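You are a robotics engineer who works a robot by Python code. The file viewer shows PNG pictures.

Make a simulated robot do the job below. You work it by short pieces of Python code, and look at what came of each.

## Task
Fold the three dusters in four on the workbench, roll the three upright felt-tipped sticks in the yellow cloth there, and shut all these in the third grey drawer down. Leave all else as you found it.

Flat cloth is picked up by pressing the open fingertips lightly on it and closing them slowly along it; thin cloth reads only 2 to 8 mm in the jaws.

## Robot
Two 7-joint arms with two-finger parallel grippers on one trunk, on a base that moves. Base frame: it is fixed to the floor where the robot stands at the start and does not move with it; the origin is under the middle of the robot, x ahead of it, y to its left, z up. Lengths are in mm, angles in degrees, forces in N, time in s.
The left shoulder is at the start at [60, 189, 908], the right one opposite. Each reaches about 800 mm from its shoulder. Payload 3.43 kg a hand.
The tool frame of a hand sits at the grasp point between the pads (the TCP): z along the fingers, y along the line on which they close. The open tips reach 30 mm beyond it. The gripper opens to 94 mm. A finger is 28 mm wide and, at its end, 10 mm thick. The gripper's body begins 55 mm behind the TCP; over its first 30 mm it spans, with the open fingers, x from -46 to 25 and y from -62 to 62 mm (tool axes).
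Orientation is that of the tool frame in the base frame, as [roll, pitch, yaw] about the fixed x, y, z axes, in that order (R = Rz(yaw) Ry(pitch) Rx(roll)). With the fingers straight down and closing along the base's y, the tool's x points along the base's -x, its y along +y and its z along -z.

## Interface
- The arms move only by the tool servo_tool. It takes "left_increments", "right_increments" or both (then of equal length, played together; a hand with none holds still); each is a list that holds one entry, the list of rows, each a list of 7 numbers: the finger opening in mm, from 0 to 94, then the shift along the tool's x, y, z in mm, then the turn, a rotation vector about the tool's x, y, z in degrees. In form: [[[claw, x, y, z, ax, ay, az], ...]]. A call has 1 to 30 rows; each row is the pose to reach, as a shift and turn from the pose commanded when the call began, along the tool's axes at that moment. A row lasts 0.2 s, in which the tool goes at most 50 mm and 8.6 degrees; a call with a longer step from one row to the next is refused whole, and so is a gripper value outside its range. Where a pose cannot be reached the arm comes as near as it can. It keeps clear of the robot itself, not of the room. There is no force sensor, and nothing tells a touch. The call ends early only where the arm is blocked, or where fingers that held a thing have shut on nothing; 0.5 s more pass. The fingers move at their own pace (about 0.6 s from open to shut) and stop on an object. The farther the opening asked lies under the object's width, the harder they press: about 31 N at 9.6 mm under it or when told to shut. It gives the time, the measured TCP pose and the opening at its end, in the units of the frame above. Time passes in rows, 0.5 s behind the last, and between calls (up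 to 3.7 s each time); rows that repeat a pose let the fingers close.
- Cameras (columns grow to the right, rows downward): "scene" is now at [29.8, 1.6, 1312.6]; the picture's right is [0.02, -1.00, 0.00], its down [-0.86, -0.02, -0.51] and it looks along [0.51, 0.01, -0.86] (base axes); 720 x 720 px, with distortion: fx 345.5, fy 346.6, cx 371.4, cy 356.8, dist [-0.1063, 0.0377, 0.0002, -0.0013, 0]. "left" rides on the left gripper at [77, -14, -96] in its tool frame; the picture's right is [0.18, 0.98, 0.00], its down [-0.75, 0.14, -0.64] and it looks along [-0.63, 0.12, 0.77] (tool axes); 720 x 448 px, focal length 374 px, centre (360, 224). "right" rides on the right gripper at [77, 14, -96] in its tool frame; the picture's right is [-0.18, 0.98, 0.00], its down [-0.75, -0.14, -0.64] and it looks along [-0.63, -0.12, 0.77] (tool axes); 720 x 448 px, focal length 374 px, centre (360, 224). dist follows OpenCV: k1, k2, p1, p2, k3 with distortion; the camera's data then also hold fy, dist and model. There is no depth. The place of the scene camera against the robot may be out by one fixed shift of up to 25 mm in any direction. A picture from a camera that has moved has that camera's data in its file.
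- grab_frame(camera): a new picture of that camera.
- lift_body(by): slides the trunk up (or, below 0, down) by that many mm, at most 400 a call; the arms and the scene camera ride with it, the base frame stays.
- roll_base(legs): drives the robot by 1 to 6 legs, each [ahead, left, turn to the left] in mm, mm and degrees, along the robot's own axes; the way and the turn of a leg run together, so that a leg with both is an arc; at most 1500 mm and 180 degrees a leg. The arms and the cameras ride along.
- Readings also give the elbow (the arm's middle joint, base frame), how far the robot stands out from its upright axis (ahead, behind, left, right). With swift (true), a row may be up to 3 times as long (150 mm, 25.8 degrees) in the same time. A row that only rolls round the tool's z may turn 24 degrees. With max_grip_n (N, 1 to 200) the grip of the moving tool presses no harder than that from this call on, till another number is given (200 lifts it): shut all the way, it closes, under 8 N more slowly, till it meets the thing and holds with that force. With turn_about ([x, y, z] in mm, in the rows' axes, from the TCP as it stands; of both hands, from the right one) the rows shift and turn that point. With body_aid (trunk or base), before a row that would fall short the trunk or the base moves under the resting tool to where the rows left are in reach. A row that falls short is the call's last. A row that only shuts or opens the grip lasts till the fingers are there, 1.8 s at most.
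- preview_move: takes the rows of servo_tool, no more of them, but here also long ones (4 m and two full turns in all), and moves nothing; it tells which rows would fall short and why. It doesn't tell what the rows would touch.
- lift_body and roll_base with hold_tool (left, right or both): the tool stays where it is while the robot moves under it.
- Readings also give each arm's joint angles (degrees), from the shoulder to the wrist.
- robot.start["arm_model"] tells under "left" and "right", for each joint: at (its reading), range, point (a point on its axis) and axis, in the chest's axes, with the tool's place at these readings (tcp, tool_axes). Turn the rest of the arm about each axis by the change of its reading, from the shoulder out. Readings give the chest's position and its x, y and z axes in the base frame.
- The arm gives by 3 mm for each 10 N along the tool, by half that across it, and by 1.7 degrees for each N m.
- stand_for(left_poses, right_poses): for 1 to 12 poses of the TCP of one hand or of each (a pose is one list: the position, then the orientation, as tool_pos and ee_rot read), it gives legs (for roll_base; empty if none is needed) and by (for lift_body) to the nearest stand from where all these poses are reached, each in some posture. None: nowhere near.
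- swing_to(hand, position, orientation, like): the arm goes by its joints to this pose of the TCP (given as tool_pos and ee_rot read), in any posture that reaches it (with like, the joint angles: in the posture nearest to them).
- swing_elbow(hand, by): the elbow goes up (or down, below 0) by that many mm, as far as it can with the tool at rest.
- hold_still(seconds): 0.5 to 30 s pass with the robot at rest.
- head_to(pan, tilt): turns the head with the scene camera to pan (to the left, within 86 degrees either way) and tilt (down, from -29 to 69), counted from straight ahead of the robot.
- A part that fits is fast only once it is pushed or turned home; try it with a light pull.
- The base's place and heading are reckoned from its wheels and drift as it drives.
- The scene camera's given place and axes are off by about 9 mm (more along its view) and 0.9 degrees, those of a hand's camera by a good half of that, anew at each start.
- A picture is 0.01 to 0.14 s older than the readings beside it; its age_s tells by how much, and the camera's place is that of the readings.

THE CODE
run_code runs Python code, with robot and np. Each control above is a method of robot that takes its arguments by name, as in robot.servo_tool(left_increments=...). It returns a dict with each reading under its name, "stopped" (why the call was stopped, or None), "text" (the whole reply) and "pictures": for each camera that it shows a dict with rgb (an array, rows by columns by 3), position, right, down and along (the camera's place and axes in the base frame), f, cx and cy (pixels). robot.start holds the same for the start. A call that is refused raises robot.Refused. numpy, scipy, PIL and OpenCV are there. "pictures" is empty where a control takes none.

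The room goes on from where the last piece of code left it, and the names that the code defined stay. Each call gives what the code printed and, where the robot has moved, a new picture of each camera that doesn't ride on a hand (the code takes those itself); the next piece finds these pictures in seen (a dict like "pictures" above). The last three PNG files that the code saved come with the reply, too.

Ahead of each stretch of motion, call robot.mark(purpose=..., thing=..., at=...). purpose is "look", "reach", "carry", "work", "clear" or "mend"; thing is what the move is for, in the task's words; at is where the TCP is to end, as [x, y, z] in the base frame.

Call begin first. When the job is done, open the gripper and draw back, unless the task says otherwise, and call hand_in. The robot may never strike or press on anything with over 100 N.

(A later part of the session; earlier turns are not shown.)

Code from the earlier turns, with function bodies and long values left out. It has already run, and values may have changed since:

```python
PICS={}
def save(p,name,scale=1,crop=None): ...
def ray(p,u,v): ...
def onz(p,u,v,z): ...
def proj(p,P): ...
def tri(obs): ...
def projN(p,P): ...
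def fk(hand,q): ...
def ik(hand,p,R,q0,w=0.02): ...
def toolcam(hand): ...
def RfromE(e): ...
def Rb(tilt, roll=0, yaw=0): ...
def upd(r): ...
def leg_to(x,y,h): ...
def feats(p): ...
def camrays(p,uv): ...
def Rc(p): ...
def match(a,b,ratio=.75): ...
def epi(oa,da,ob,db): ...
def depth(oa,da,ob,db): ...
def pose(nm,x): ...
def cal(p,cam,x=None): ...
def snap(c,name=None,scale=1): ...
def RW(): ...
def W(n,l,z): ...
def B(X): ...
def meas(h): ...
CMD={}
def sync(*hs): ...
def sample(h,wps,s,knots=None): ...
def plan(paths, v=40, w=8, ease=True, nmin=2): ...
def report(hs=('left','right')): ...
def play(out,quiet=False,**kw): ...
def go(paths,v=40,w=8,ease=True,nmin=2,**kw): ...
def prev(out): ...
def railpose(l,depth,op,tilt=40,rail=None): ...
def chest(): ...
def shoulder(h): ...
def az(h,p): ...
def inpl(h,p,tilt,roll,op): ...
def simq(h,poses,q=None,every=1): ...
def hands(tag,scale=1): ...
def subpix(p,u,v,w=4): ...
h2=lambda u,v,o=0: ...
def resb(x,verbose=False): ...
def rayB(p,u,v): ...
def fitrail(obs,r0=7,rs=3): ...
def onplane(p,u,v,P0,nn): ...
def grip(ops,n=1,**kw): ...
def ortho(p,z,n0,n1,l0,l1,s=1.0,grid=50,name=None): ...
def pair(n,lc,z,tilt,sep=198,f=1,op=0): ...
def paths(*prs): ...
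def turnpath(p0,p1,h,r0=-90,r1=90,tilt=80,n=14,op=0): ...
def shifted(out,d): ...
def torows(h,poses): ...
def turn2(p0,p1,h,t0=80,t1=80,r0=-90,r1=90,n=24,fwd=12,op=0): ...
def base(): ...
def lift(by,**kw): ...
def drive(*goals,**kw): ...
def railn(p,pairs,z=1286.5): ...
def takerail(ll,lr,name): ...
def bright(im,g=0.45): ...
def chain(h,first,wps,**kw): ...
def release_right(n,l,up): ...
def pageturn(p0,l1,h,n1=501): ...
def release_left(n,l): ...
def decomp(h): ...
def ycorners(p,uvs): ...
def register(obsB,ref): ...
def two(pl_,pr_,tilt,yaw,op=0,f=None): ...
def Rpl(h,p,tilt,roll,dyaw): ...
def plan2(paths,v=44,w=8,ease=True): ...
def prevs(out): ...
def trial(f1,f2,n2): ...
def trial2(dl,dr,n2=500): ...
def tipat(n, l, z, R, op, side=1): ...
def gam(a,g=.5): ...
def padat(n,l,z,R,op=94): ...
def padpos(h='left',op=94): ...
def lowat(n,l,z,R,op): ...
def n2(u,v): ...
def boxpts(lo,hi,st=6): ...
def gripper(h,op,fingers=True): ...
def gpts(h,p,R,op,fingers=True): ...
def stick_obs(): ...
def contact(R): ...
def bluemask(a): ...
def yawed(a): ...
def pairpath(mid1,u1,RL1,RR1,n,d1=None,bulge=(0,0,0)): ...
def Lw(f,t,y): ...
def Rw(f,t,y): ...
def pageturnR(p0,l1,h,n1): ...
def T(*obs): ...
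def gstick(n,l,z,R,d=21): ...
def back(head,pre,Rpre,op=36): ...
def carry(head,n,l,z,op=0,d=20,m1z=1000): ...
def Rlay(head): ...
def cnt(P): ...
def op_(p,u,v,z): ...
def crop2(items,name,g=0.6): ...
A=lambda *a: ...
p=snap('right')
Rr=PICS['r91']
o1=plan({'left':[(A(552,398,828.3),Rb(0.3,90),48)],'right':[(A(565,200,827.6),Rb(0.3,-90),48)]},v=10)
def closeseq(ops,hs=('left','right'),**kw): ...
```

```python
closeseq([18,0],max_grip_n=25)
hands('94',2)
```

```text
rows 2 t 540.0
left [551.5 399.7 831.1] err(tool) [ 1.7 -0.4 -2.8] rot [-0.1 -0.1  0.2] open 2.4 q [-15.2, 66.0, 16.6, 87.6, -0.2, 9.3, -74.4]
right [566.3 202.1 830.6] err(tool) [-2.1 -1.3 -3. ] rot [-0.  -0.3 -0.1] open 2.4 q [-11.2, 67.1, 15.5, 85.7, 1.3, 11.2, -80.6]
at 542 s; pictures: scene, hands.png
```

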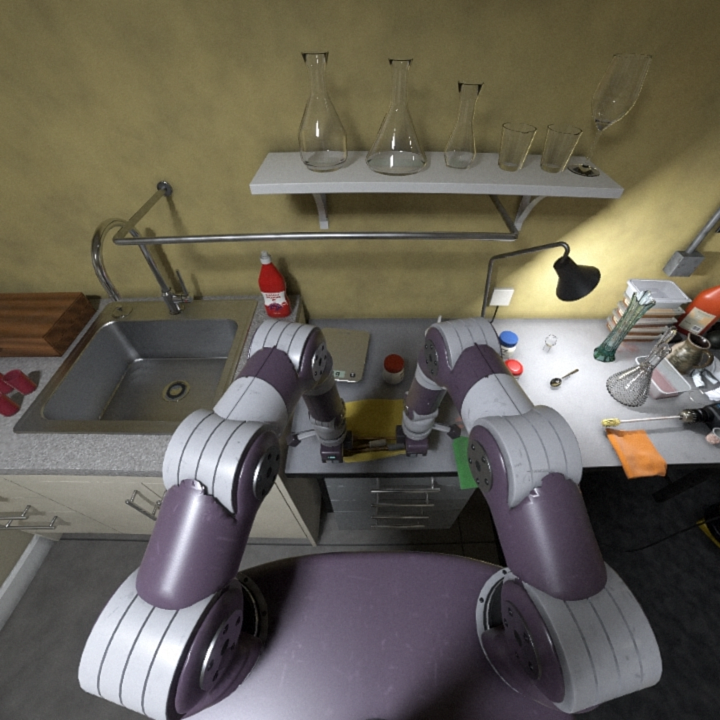

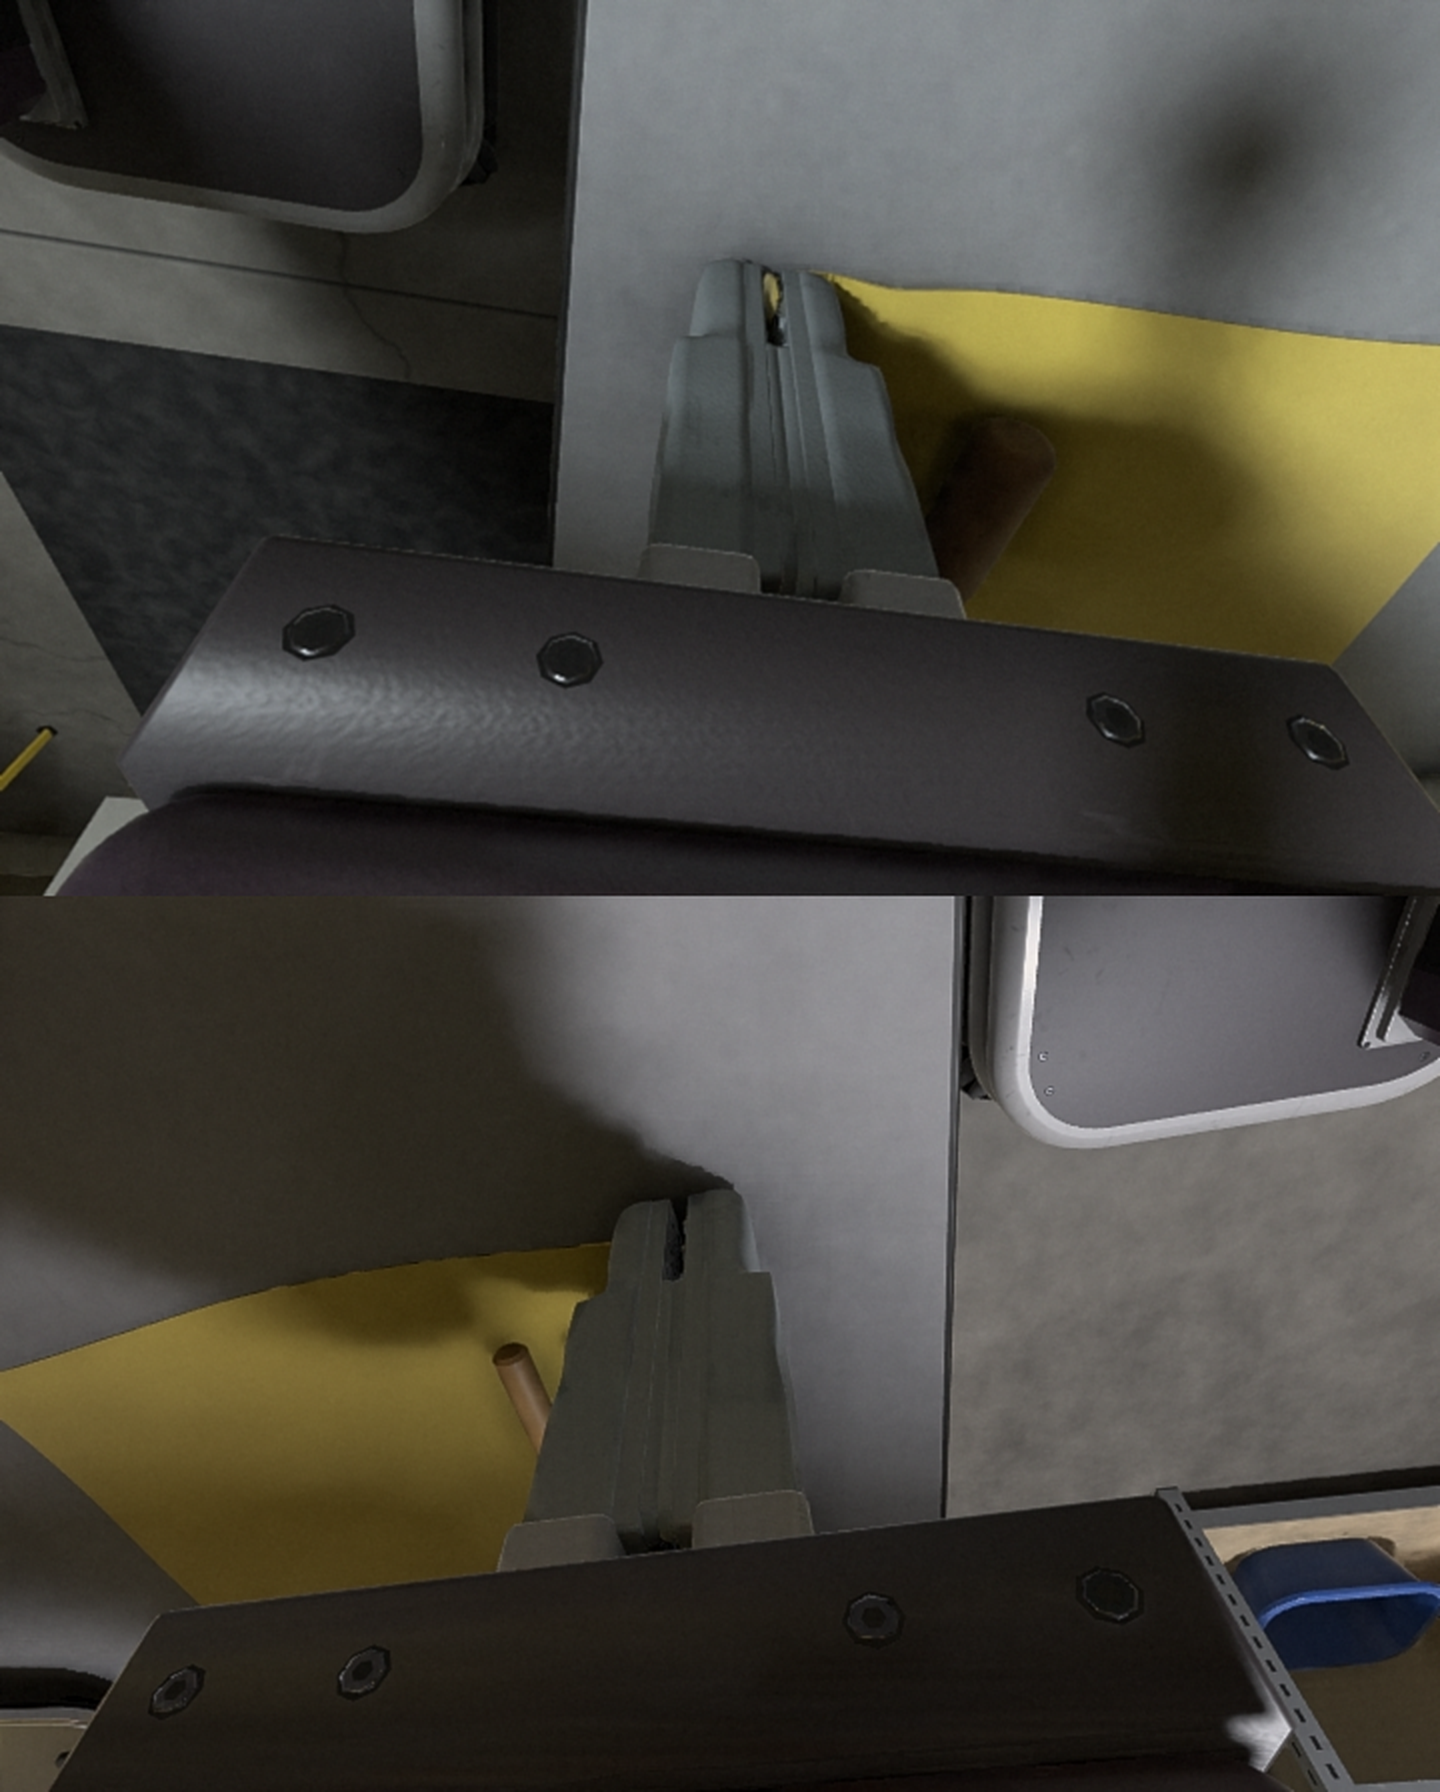

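```python
def scn(tag,box=(310,385,460,480),s=8,g=0.7,n=3):
    ps=[snap('scene') for _ in range(n)]
    p=dict(ps[0]); p['rgb']=np.mean([q['rgb'].astype(float) for q in ps],0).astype(np.uint8)
    PICS['s'+tag]=p
    crop2([(p,box,s)],'sc.png',g)
    return p
p=scn('94')
print('brown head',np.round(op_(PICS['l94'],505,225,813),1),'brown end',np.round(op_(PICS['r94'],255,229,809),1))
```

```text
brown head [608.  387.1 813. ] brown end [608.5 216.6 809. ]
at 542 s; pictures: sc.png
```

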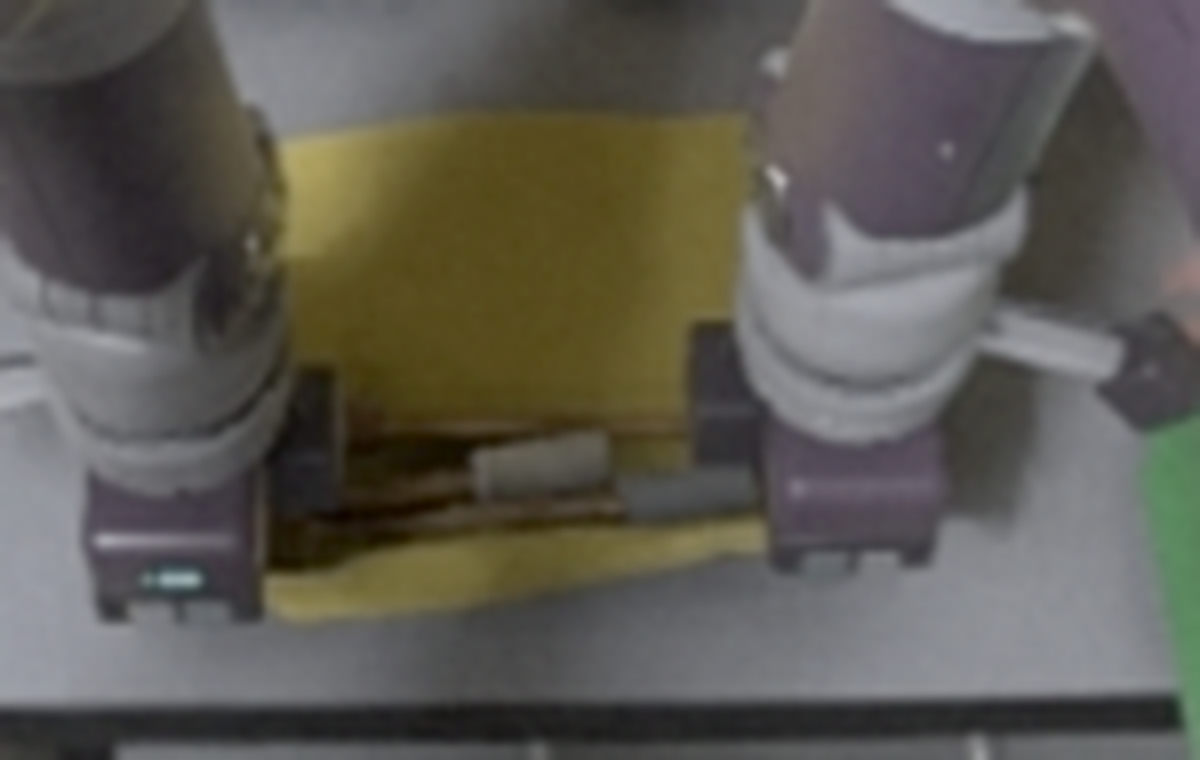

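```python
def tp(n,l,z,t,roll,op=0):
    a=np.radians(t)
    return (A(n-26.7*np.sin(a),l,z+26.7*np.cos(a)-1),Rb(t,roll),op)
seq=[(2,812,-1),(10,824,-4),(24,834,-8),(38,838,-12)]
pl=[tp(552+d,398+0.03*d,z,t,90) for d,z,t in seq]
pr=[tp(565+d,200-0.03*d,z,t,-90) for d,z,t in seq]
o1=plan({'left':pl,'right':pr},v=7,w=3)
prevs(o1)
robot.mark(purpose='work',thing='roll the sticks in the yellow cloth',at=W(*pl[-1][0]).tolist())
play(o1)
hands('95',2); scn('95');
```

```text
rows 11 t 544.3
left [595.  401.1 863.7] err(tool) [ 2.  -0.7 -0.5] rot [-0.  -0.4 -0. ] open 2.4 q [-12.1, 72.5, 6.9, 72.9, 4.7, 39.2, -81.5]
right [608.8 201.7 864.3] err(tool) [-2.9 -0.  -1.2] rot [0.1 0.1 0. ] open 2.0 q [-9.4, 74.3, 5.6, 70.1, 2.6, 41.7, -83.0]
at 545 s; pictures: scene, hands.png, sc.png
```

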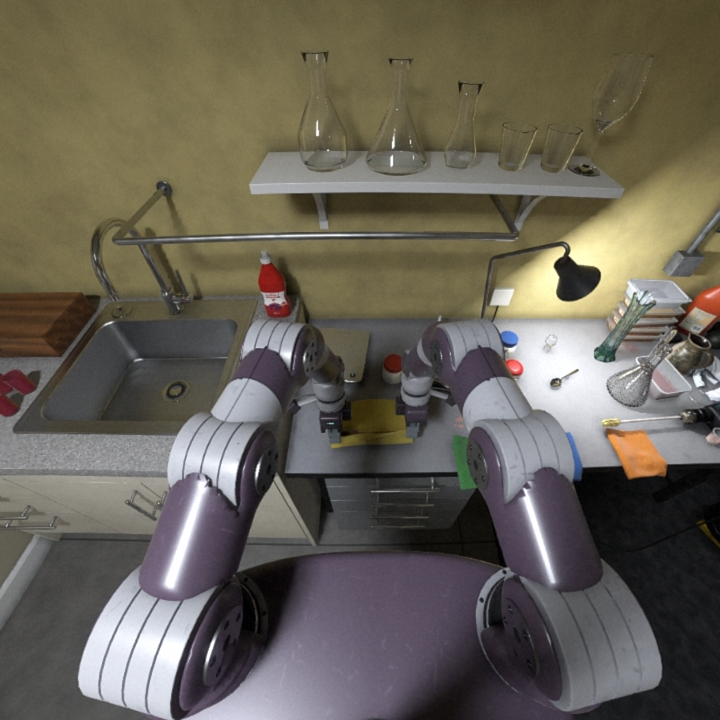

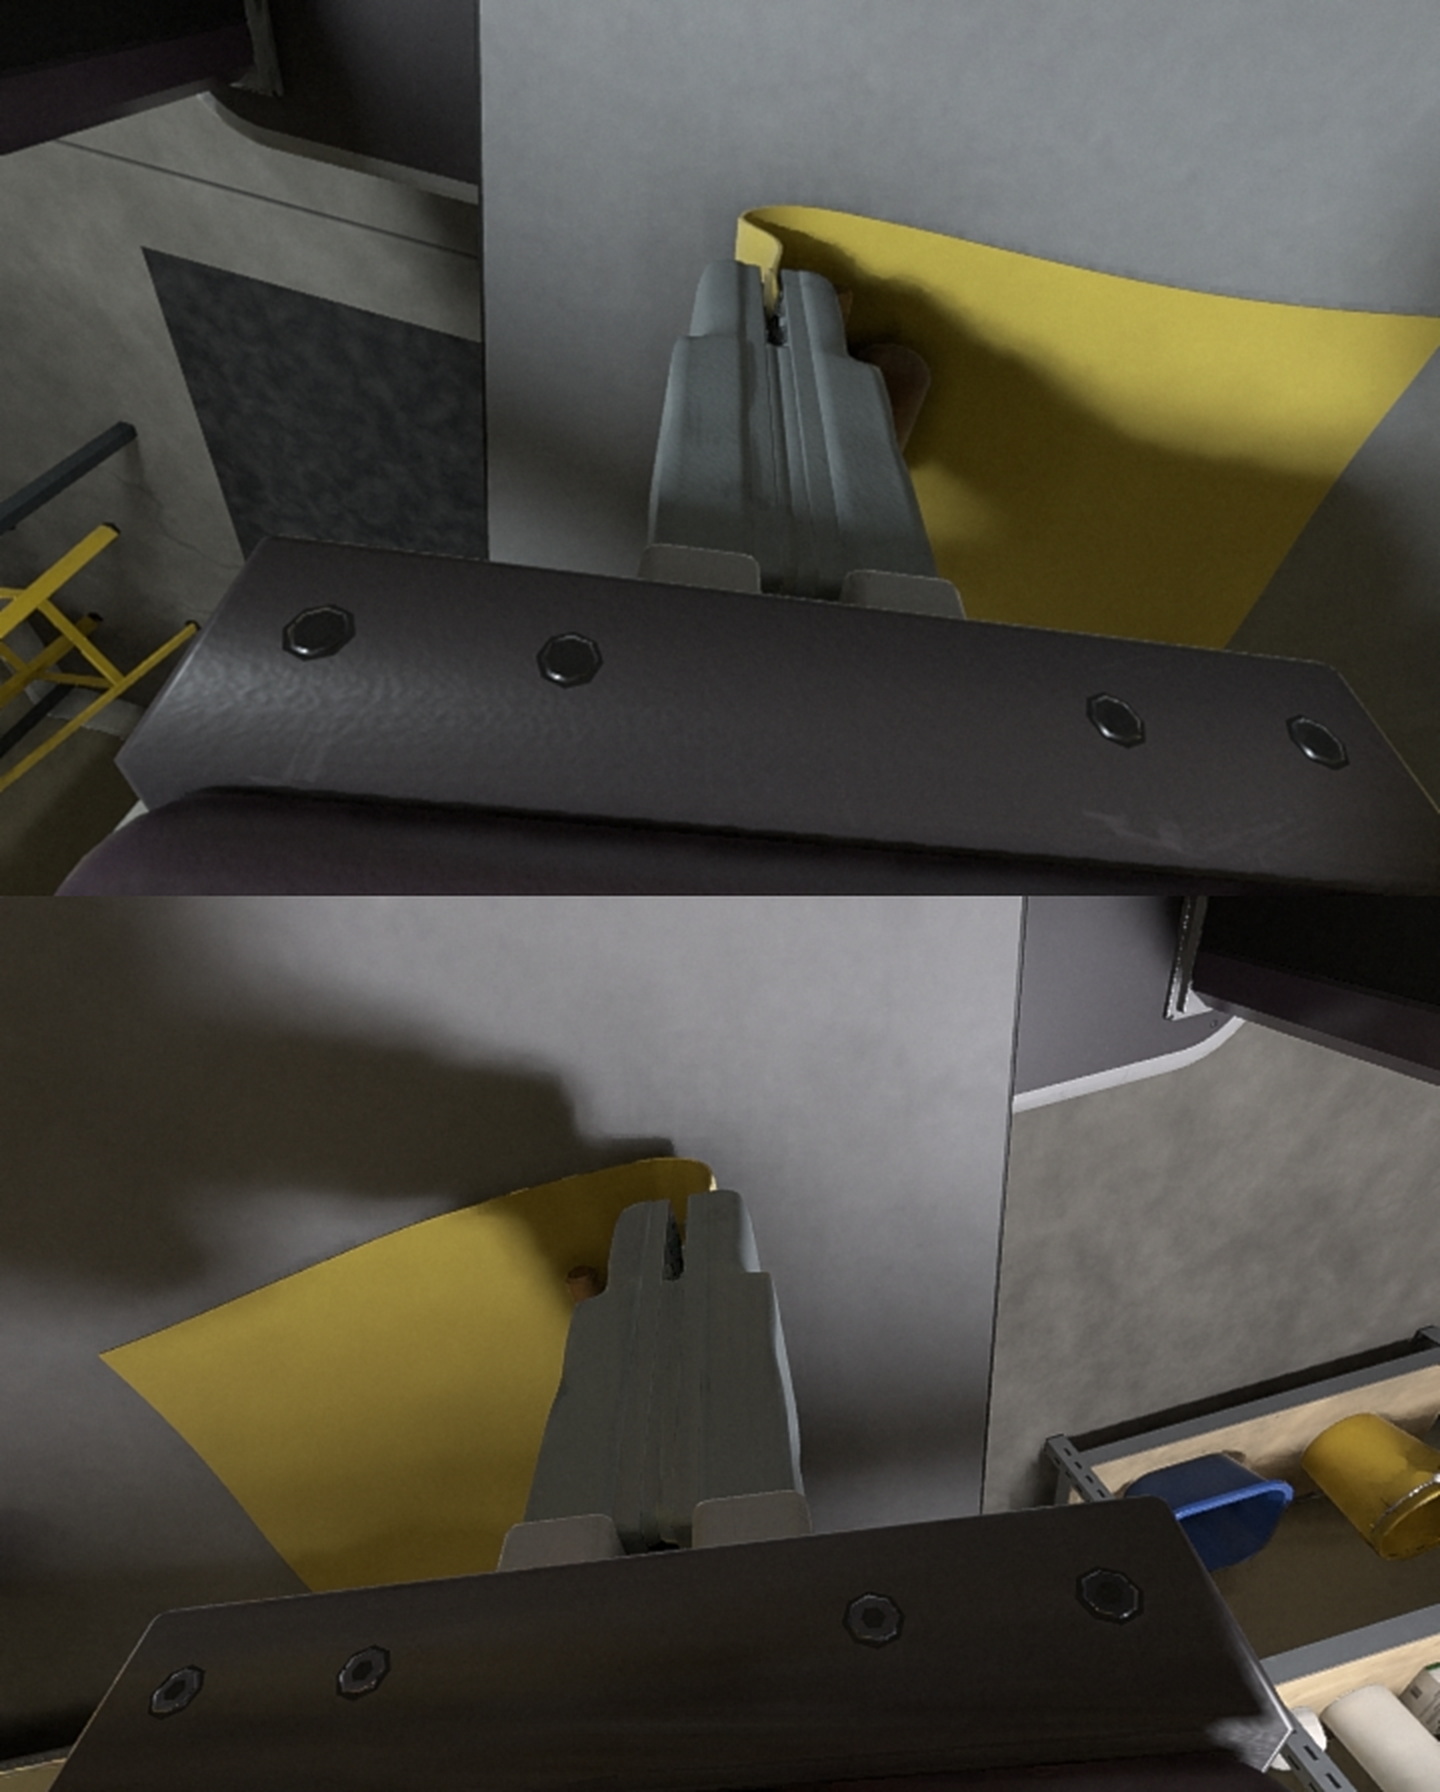

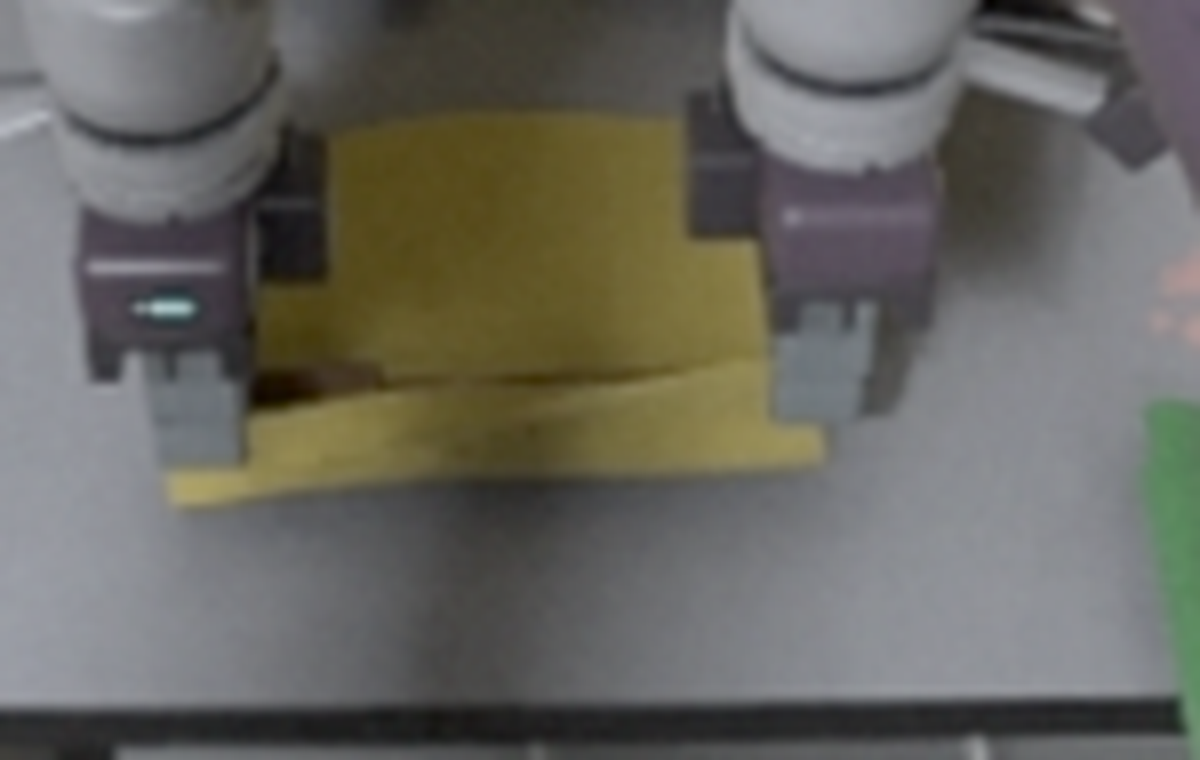

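```python
L=PICS['l95'];Rr=PICS['r95']
crop2([(L,(320,80,520,260),5),(Rr,(230,110,430,250),5)],'c.png')
print('L fold',[np.round(op_(L,369,110,z),1) for z in (808,812,816)],'base',np.round(op_(L,400,104,805),1))
print('white end',np.round(op_(L,421,150,809),1),'brown head',np.round(op_(L,443,187,813),1))
print('far edge L',[np.round(op_(L,u,v,805),1) for u,v in [(719,176),(660,245),(614,322)]])
print('R fold',[np.round(op_(Rr,356,137,z),1) for z in (808,812,816)],'base',np.round(op_(Rr,320,131,805),1))
print('brown end',np.round(op_(Rr,290,190,809),1))
print('far edge R',[np.round(op_(Rr,u,v,805),1) for u,v in [(50,229),(100,282),(156,347)]])
print(base(),chest())
```

```text
L fold [array([578.5, 409.6, 808. ]), array([579. , 411.3, 812. ]), array([579.5, 413. , 816. ])] base [590.8 414.6 805. ]
white end [605.3 398.3 809. ] brown head [620.  385.3 813. ]
far edge L [array([722.7, 419.9, 805. ]), array([725.2, 381.7, 805. ]), array([737.9, 325.9, 805. ])]
R fold [array([592.8, 200.8, 808. ]), array([593.2, 198.7, 812. ]), array([593.6, 196.7, 816. ])] base [607.8 194.6 805. ]
brown end [629.5 217.8 809. ]
far edge R [array([738. , 205.2, 805. ]), array([738.7, 242.3, 805. ]), array([742.4, 303.3, 805. ])]
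[114.1 318.1  -0.4] (array([ 118. ,  315.4, 1246.8]), array([[ 1.,  0.,  0.],
       [-0.,  1., -0.],
       [-0.,  0.,  1.]]))
at 545 s; pictures: c.png
```

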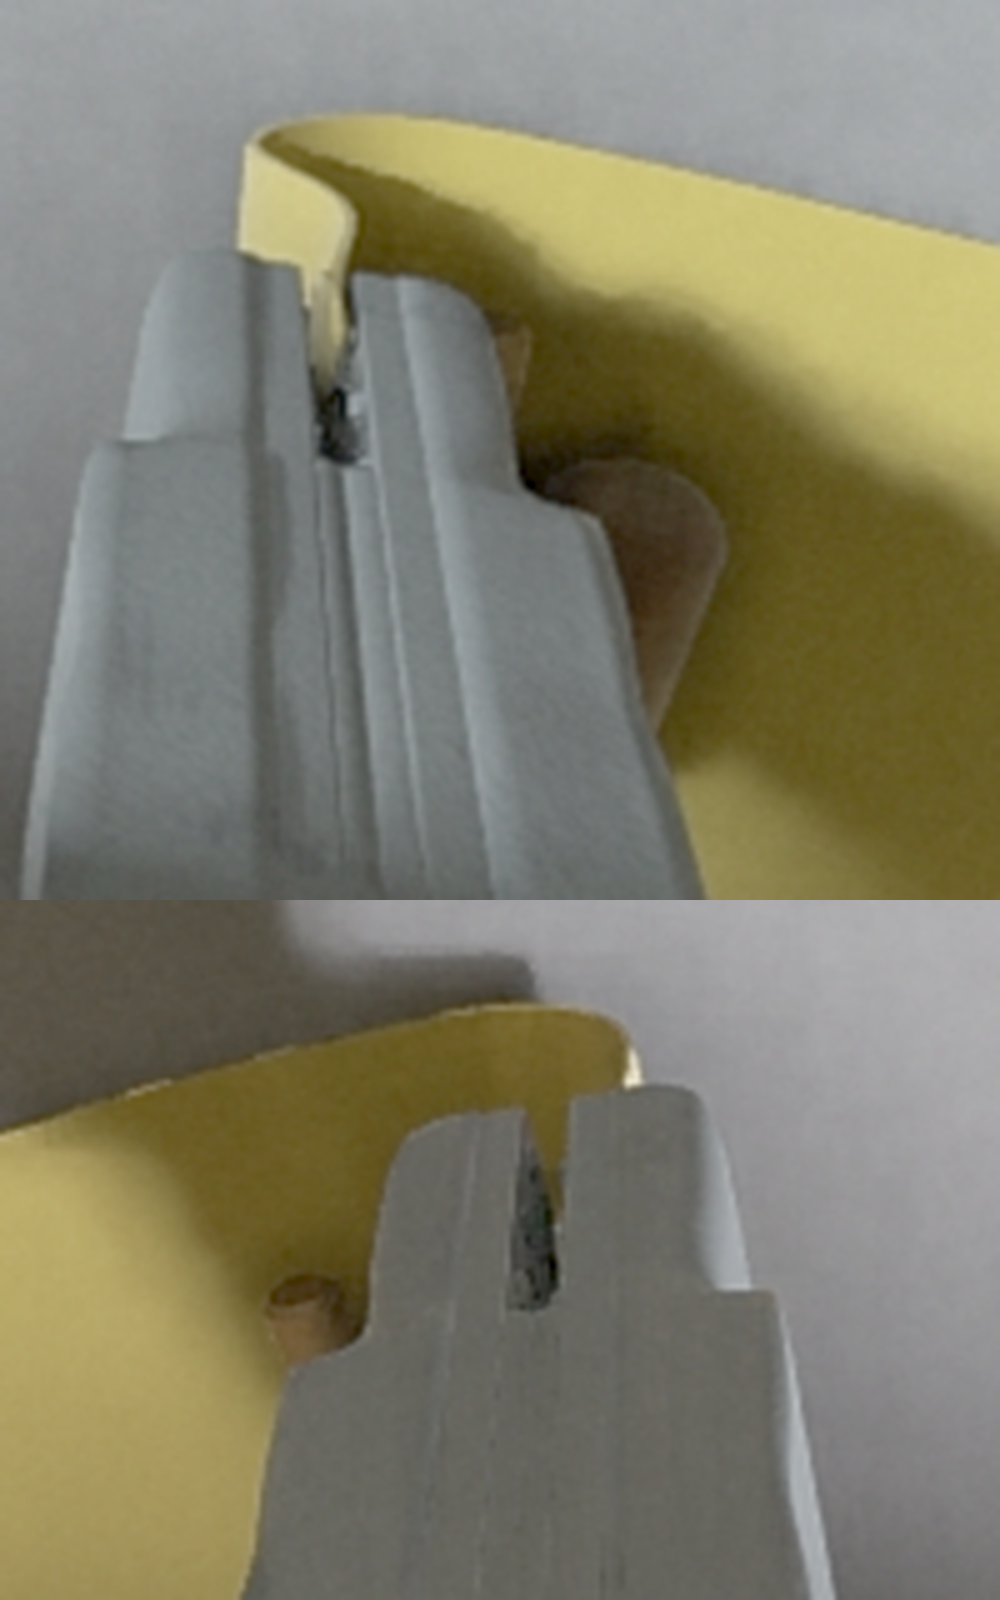

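```python
def lastq(h,poses):
    import io,contextlib
    with contextlib.redirect_stdout(io.StringIO()):
        r=simq(h,poses)
    return r
r=lastq('left',[(A(600,400,864),Rb(-10,90),0)])
print(r)
def line(p0,R0,p1,R1,n=8):
    from scipy.spatial.transform import Rotation as Ro, Slerp
    sl=Slerp([0,1],Ro.from_matrix([R0,R1]))
    return [(p0+(p1-p0)*t,sl(t).as_matrix(),0) for t in np.linspace(0,1,n+1)[1:]]
for dn,dl,dz in [(0,0,0),(0,0,100),(100,0,0),(100,0,60),(100,-60,0),(80,-100,0)]:
    off=A(dn,dl,dz)
    ps=line(CMD['left'][0],CMD['left'][1],A(610,304,850)-off,Rb(0,0),12)+line(A(610,304,850)-off,Rb(0,0),A(745,304,852)-off,Rb(0,0),6)
    r=lastq('left',ps)
    print((dn,dl,dz),np.round(r[11][0]),np.round(r[11][1],1),np.round(r[-1][0]),np.round(r[-1][1],1))
```

```text
[(array([-12.5,  72.6,   7. ,  72.7,   3.6,  37.5, -80.3]), np.float64(0.0005621645858373245))]
(0, 0, 0) [-24.  76.   6.  70.  -0.  29.  25.] 0.0 [-19. 105. -12.  26.  -0.  55.  19.] 27.9
(0, 0, 100) [-24.  97.   2.  51.  -0.  31.  25.] 0.0 [-19. 117. -12.  20.  -0.  45.  19.] 56.2
(100, 0, 0) [-31.  65.  13.  92.  -0.  10.  31.] 0.0 [-23.  83.  -1.  61.  -0.  37.  23.] 0.0
(100, 0, 60) [-31.  76.  12.  84.  -0.   9.  31.] 0.0 [-23.  96.  -4.  49.  -0.  38.  23.] 0.0
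(100, -60, 0) [-22.  63.  14.  98.   0.   5.  23.] 0.0 [-16.  79.   1.  68.  -0.  31.  17.] 0.0
(80, -100, 0) [-15.  62.  15.  96.   0.   6.  16.] 0.0 [-11.  81.   1.  65.  -0.  34.  12.] 0.0
at 545 s; pictures: none, as the robot has not moved
```

```python
pl=[tp(610,399.5,836,-13,90),tp(624,400,830,-13,90),tp(632,400,823,-12,90)]
pr=[tp(621,198.5,836,-12,-90),tp(634,198,830,-11,-90),tp(642,198,823,-10,-90)]
o1=plan({'left':pl,'right':pr},v=8,w=3)
prevs(o1)
robot.mark(purpose='work',thing='roll the sticks in the yellow cloth',at=W(*pl[-1][0]).tolist())
play(o1)
hands('96',2); scn('96');
```

```text
rows 8 t 546.5
left [637.8 401.3 849.1] err(tool) [ 1.3  0.1 -1. ] rot [ 0.4 -0.4 -0.1] open 2.4 q [-11.0, 83.9, 1.1, 56.9, 3.7, 50.0, -81.2]
right [648.2 200.9 849.6] err(tool) [-2.9 -1.3 -1.6] rot [-0.2 -0.3 -0.1] open 2.0 q [-8.6, 83.4, 1.3, 57.3, 2.3, 47.9, -83.4]
at 547 s; pictures: scene, hands.png, sc.png
```

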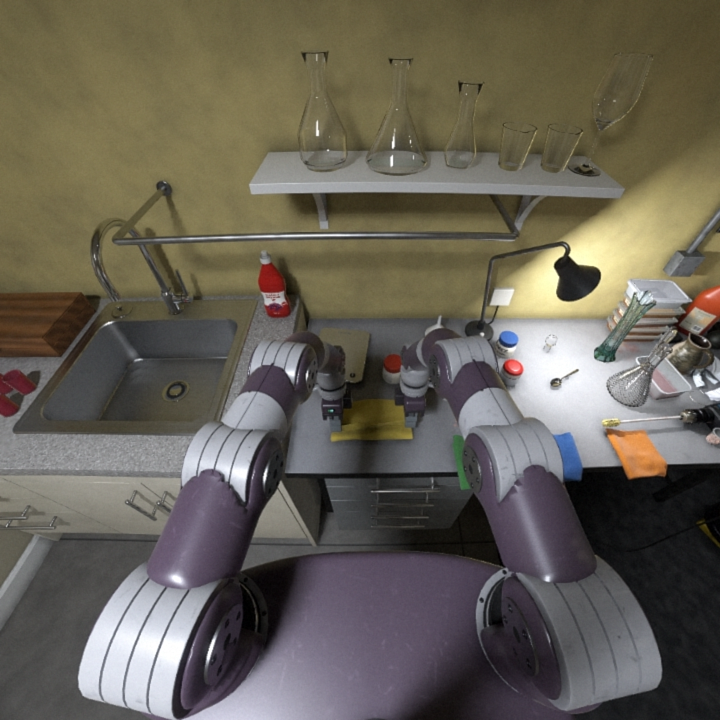

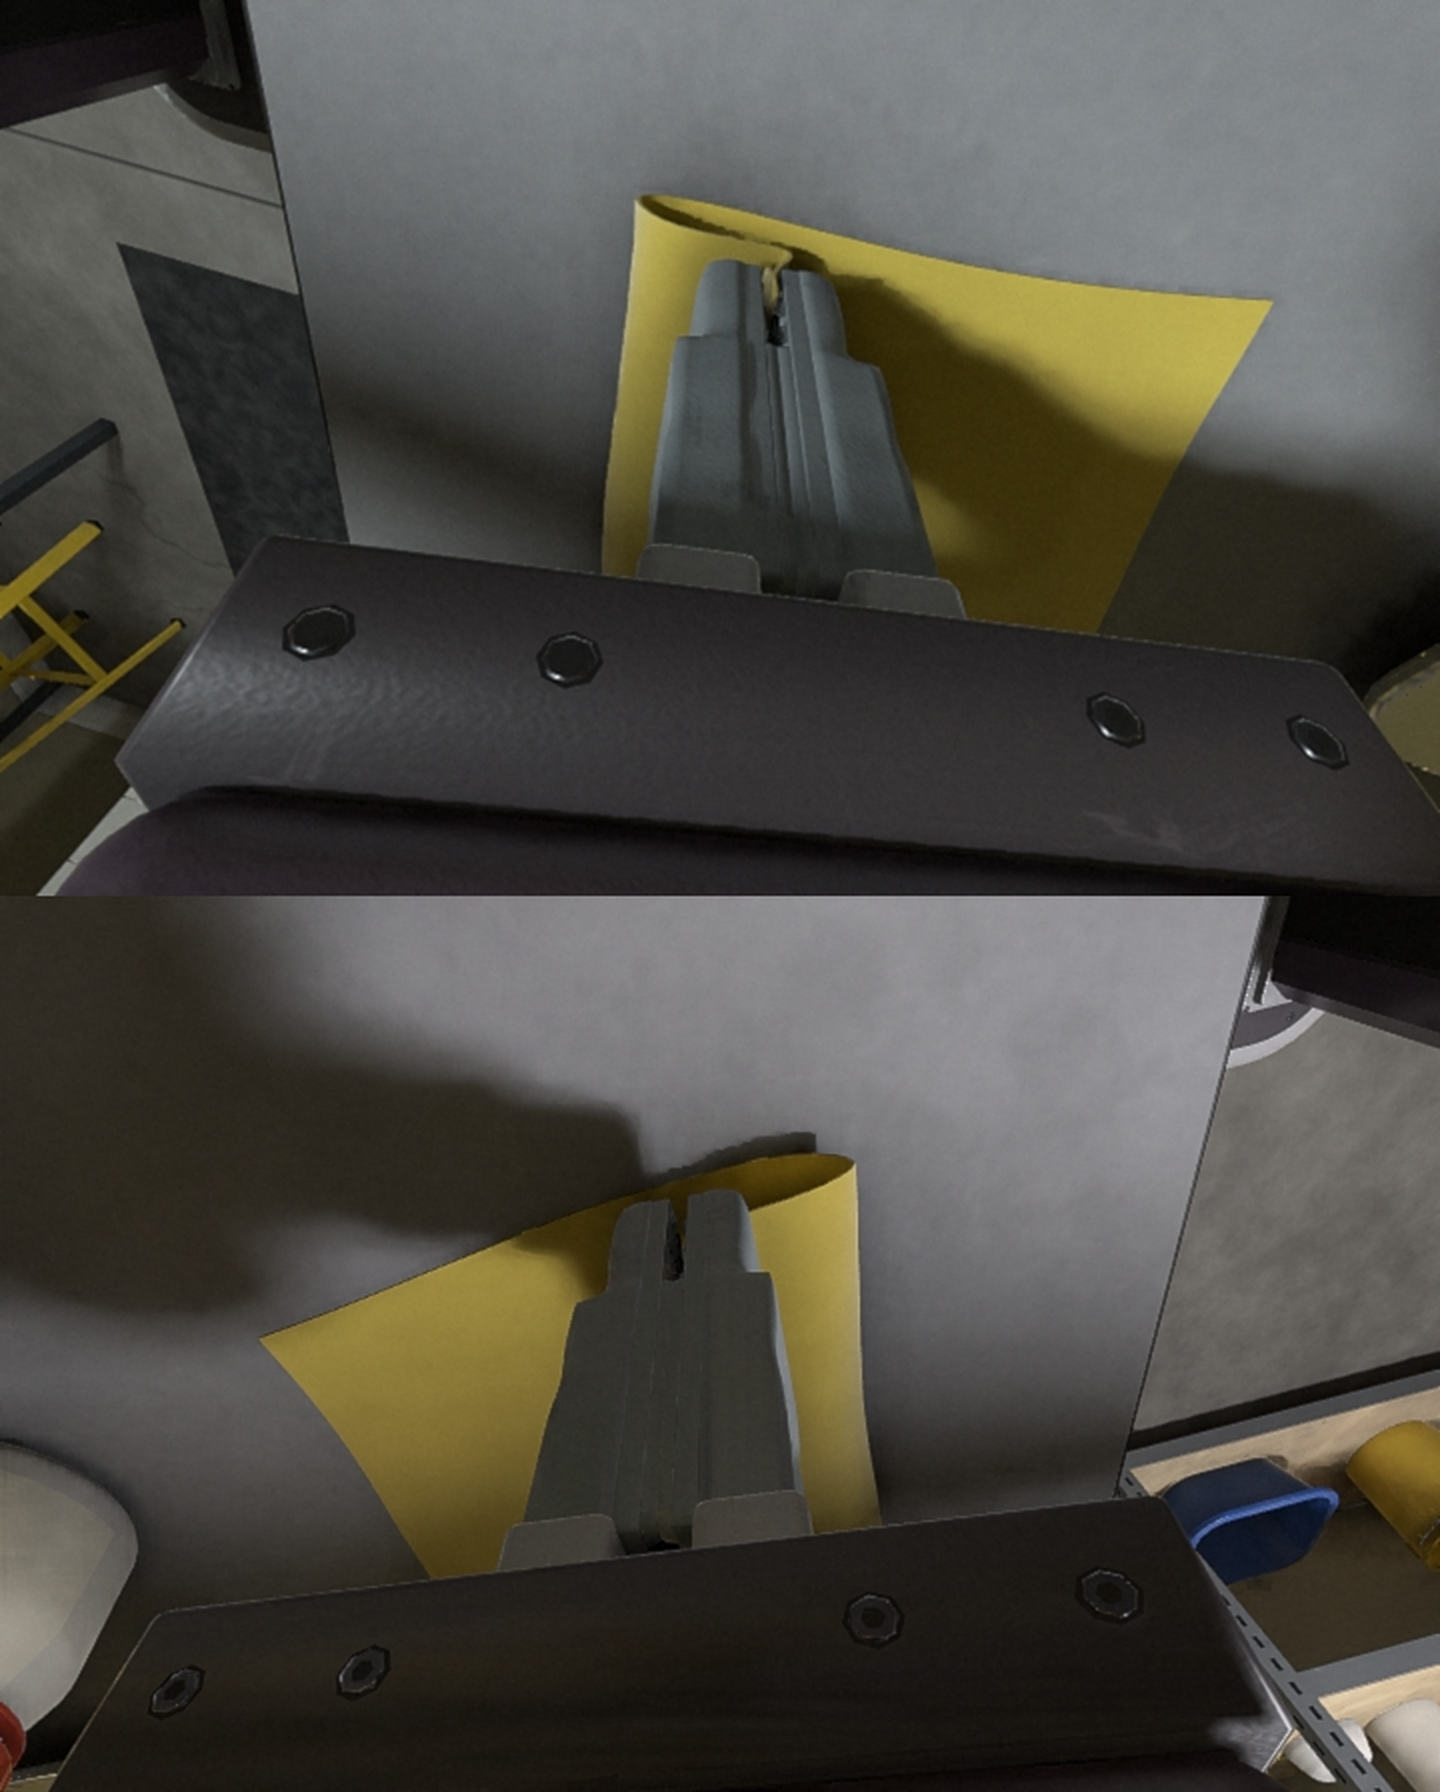

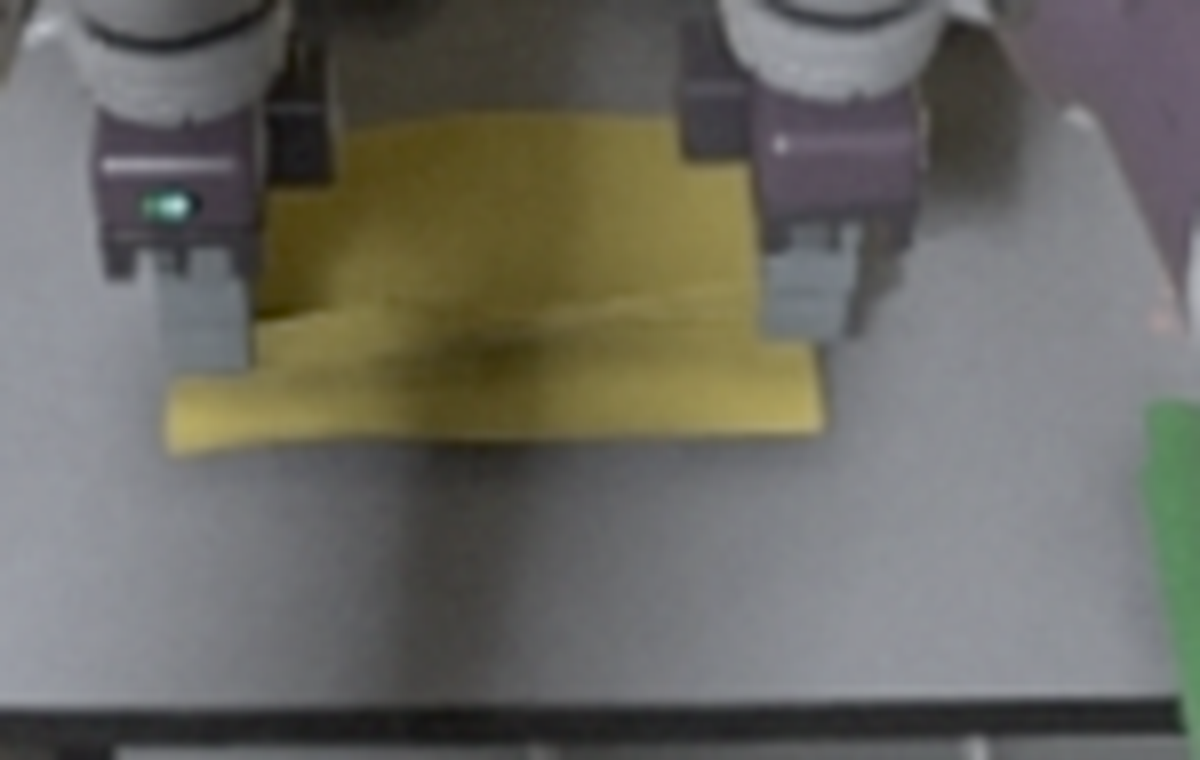

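```python
robot.mark(purpose='clear',thing='edge of the yellow cloth',at=W(655,400,850).tolist())
outl=[tp(632,400,823.5,-12,90,14),tp(638,400,824,-9.5,90,28),tp(646,400,824.5,-7,90,40),tp(655,400,824.5,-5,90,44)]
outr=[tp(642,198,823.5,-10,-90,14),tp(648,198,824,-8,-90,28),tp(656,198,824.5,-6,-90,40),tp(665,198,824.5,-4,-90,44)]
o1={'left':outl,'right':outr}
prevs(o1)
play(o1)
hands('97',2); scn('97');
```

```text
rows 4 t 548.4
left [657.  402.6 850.4] err(tool) [ 2.6 -0.3 -0.3] rot [ 0.3 -0.3  0.2] open 43.6 q [-11.1, 81.2, 2.7, 59.5, 2.0, 41.5, -80.4]
right [668.  200.2 850.8] err(tool) [-2.2 -1.1 -0.7] rot [-0.1 -0.   0.1] open 44.4 q [-8.6, 82.1, 2.1, 58.2, 0.9, 41.5, -82.3]
at 548 s; pictures: scene, hands.png, sc.png
```

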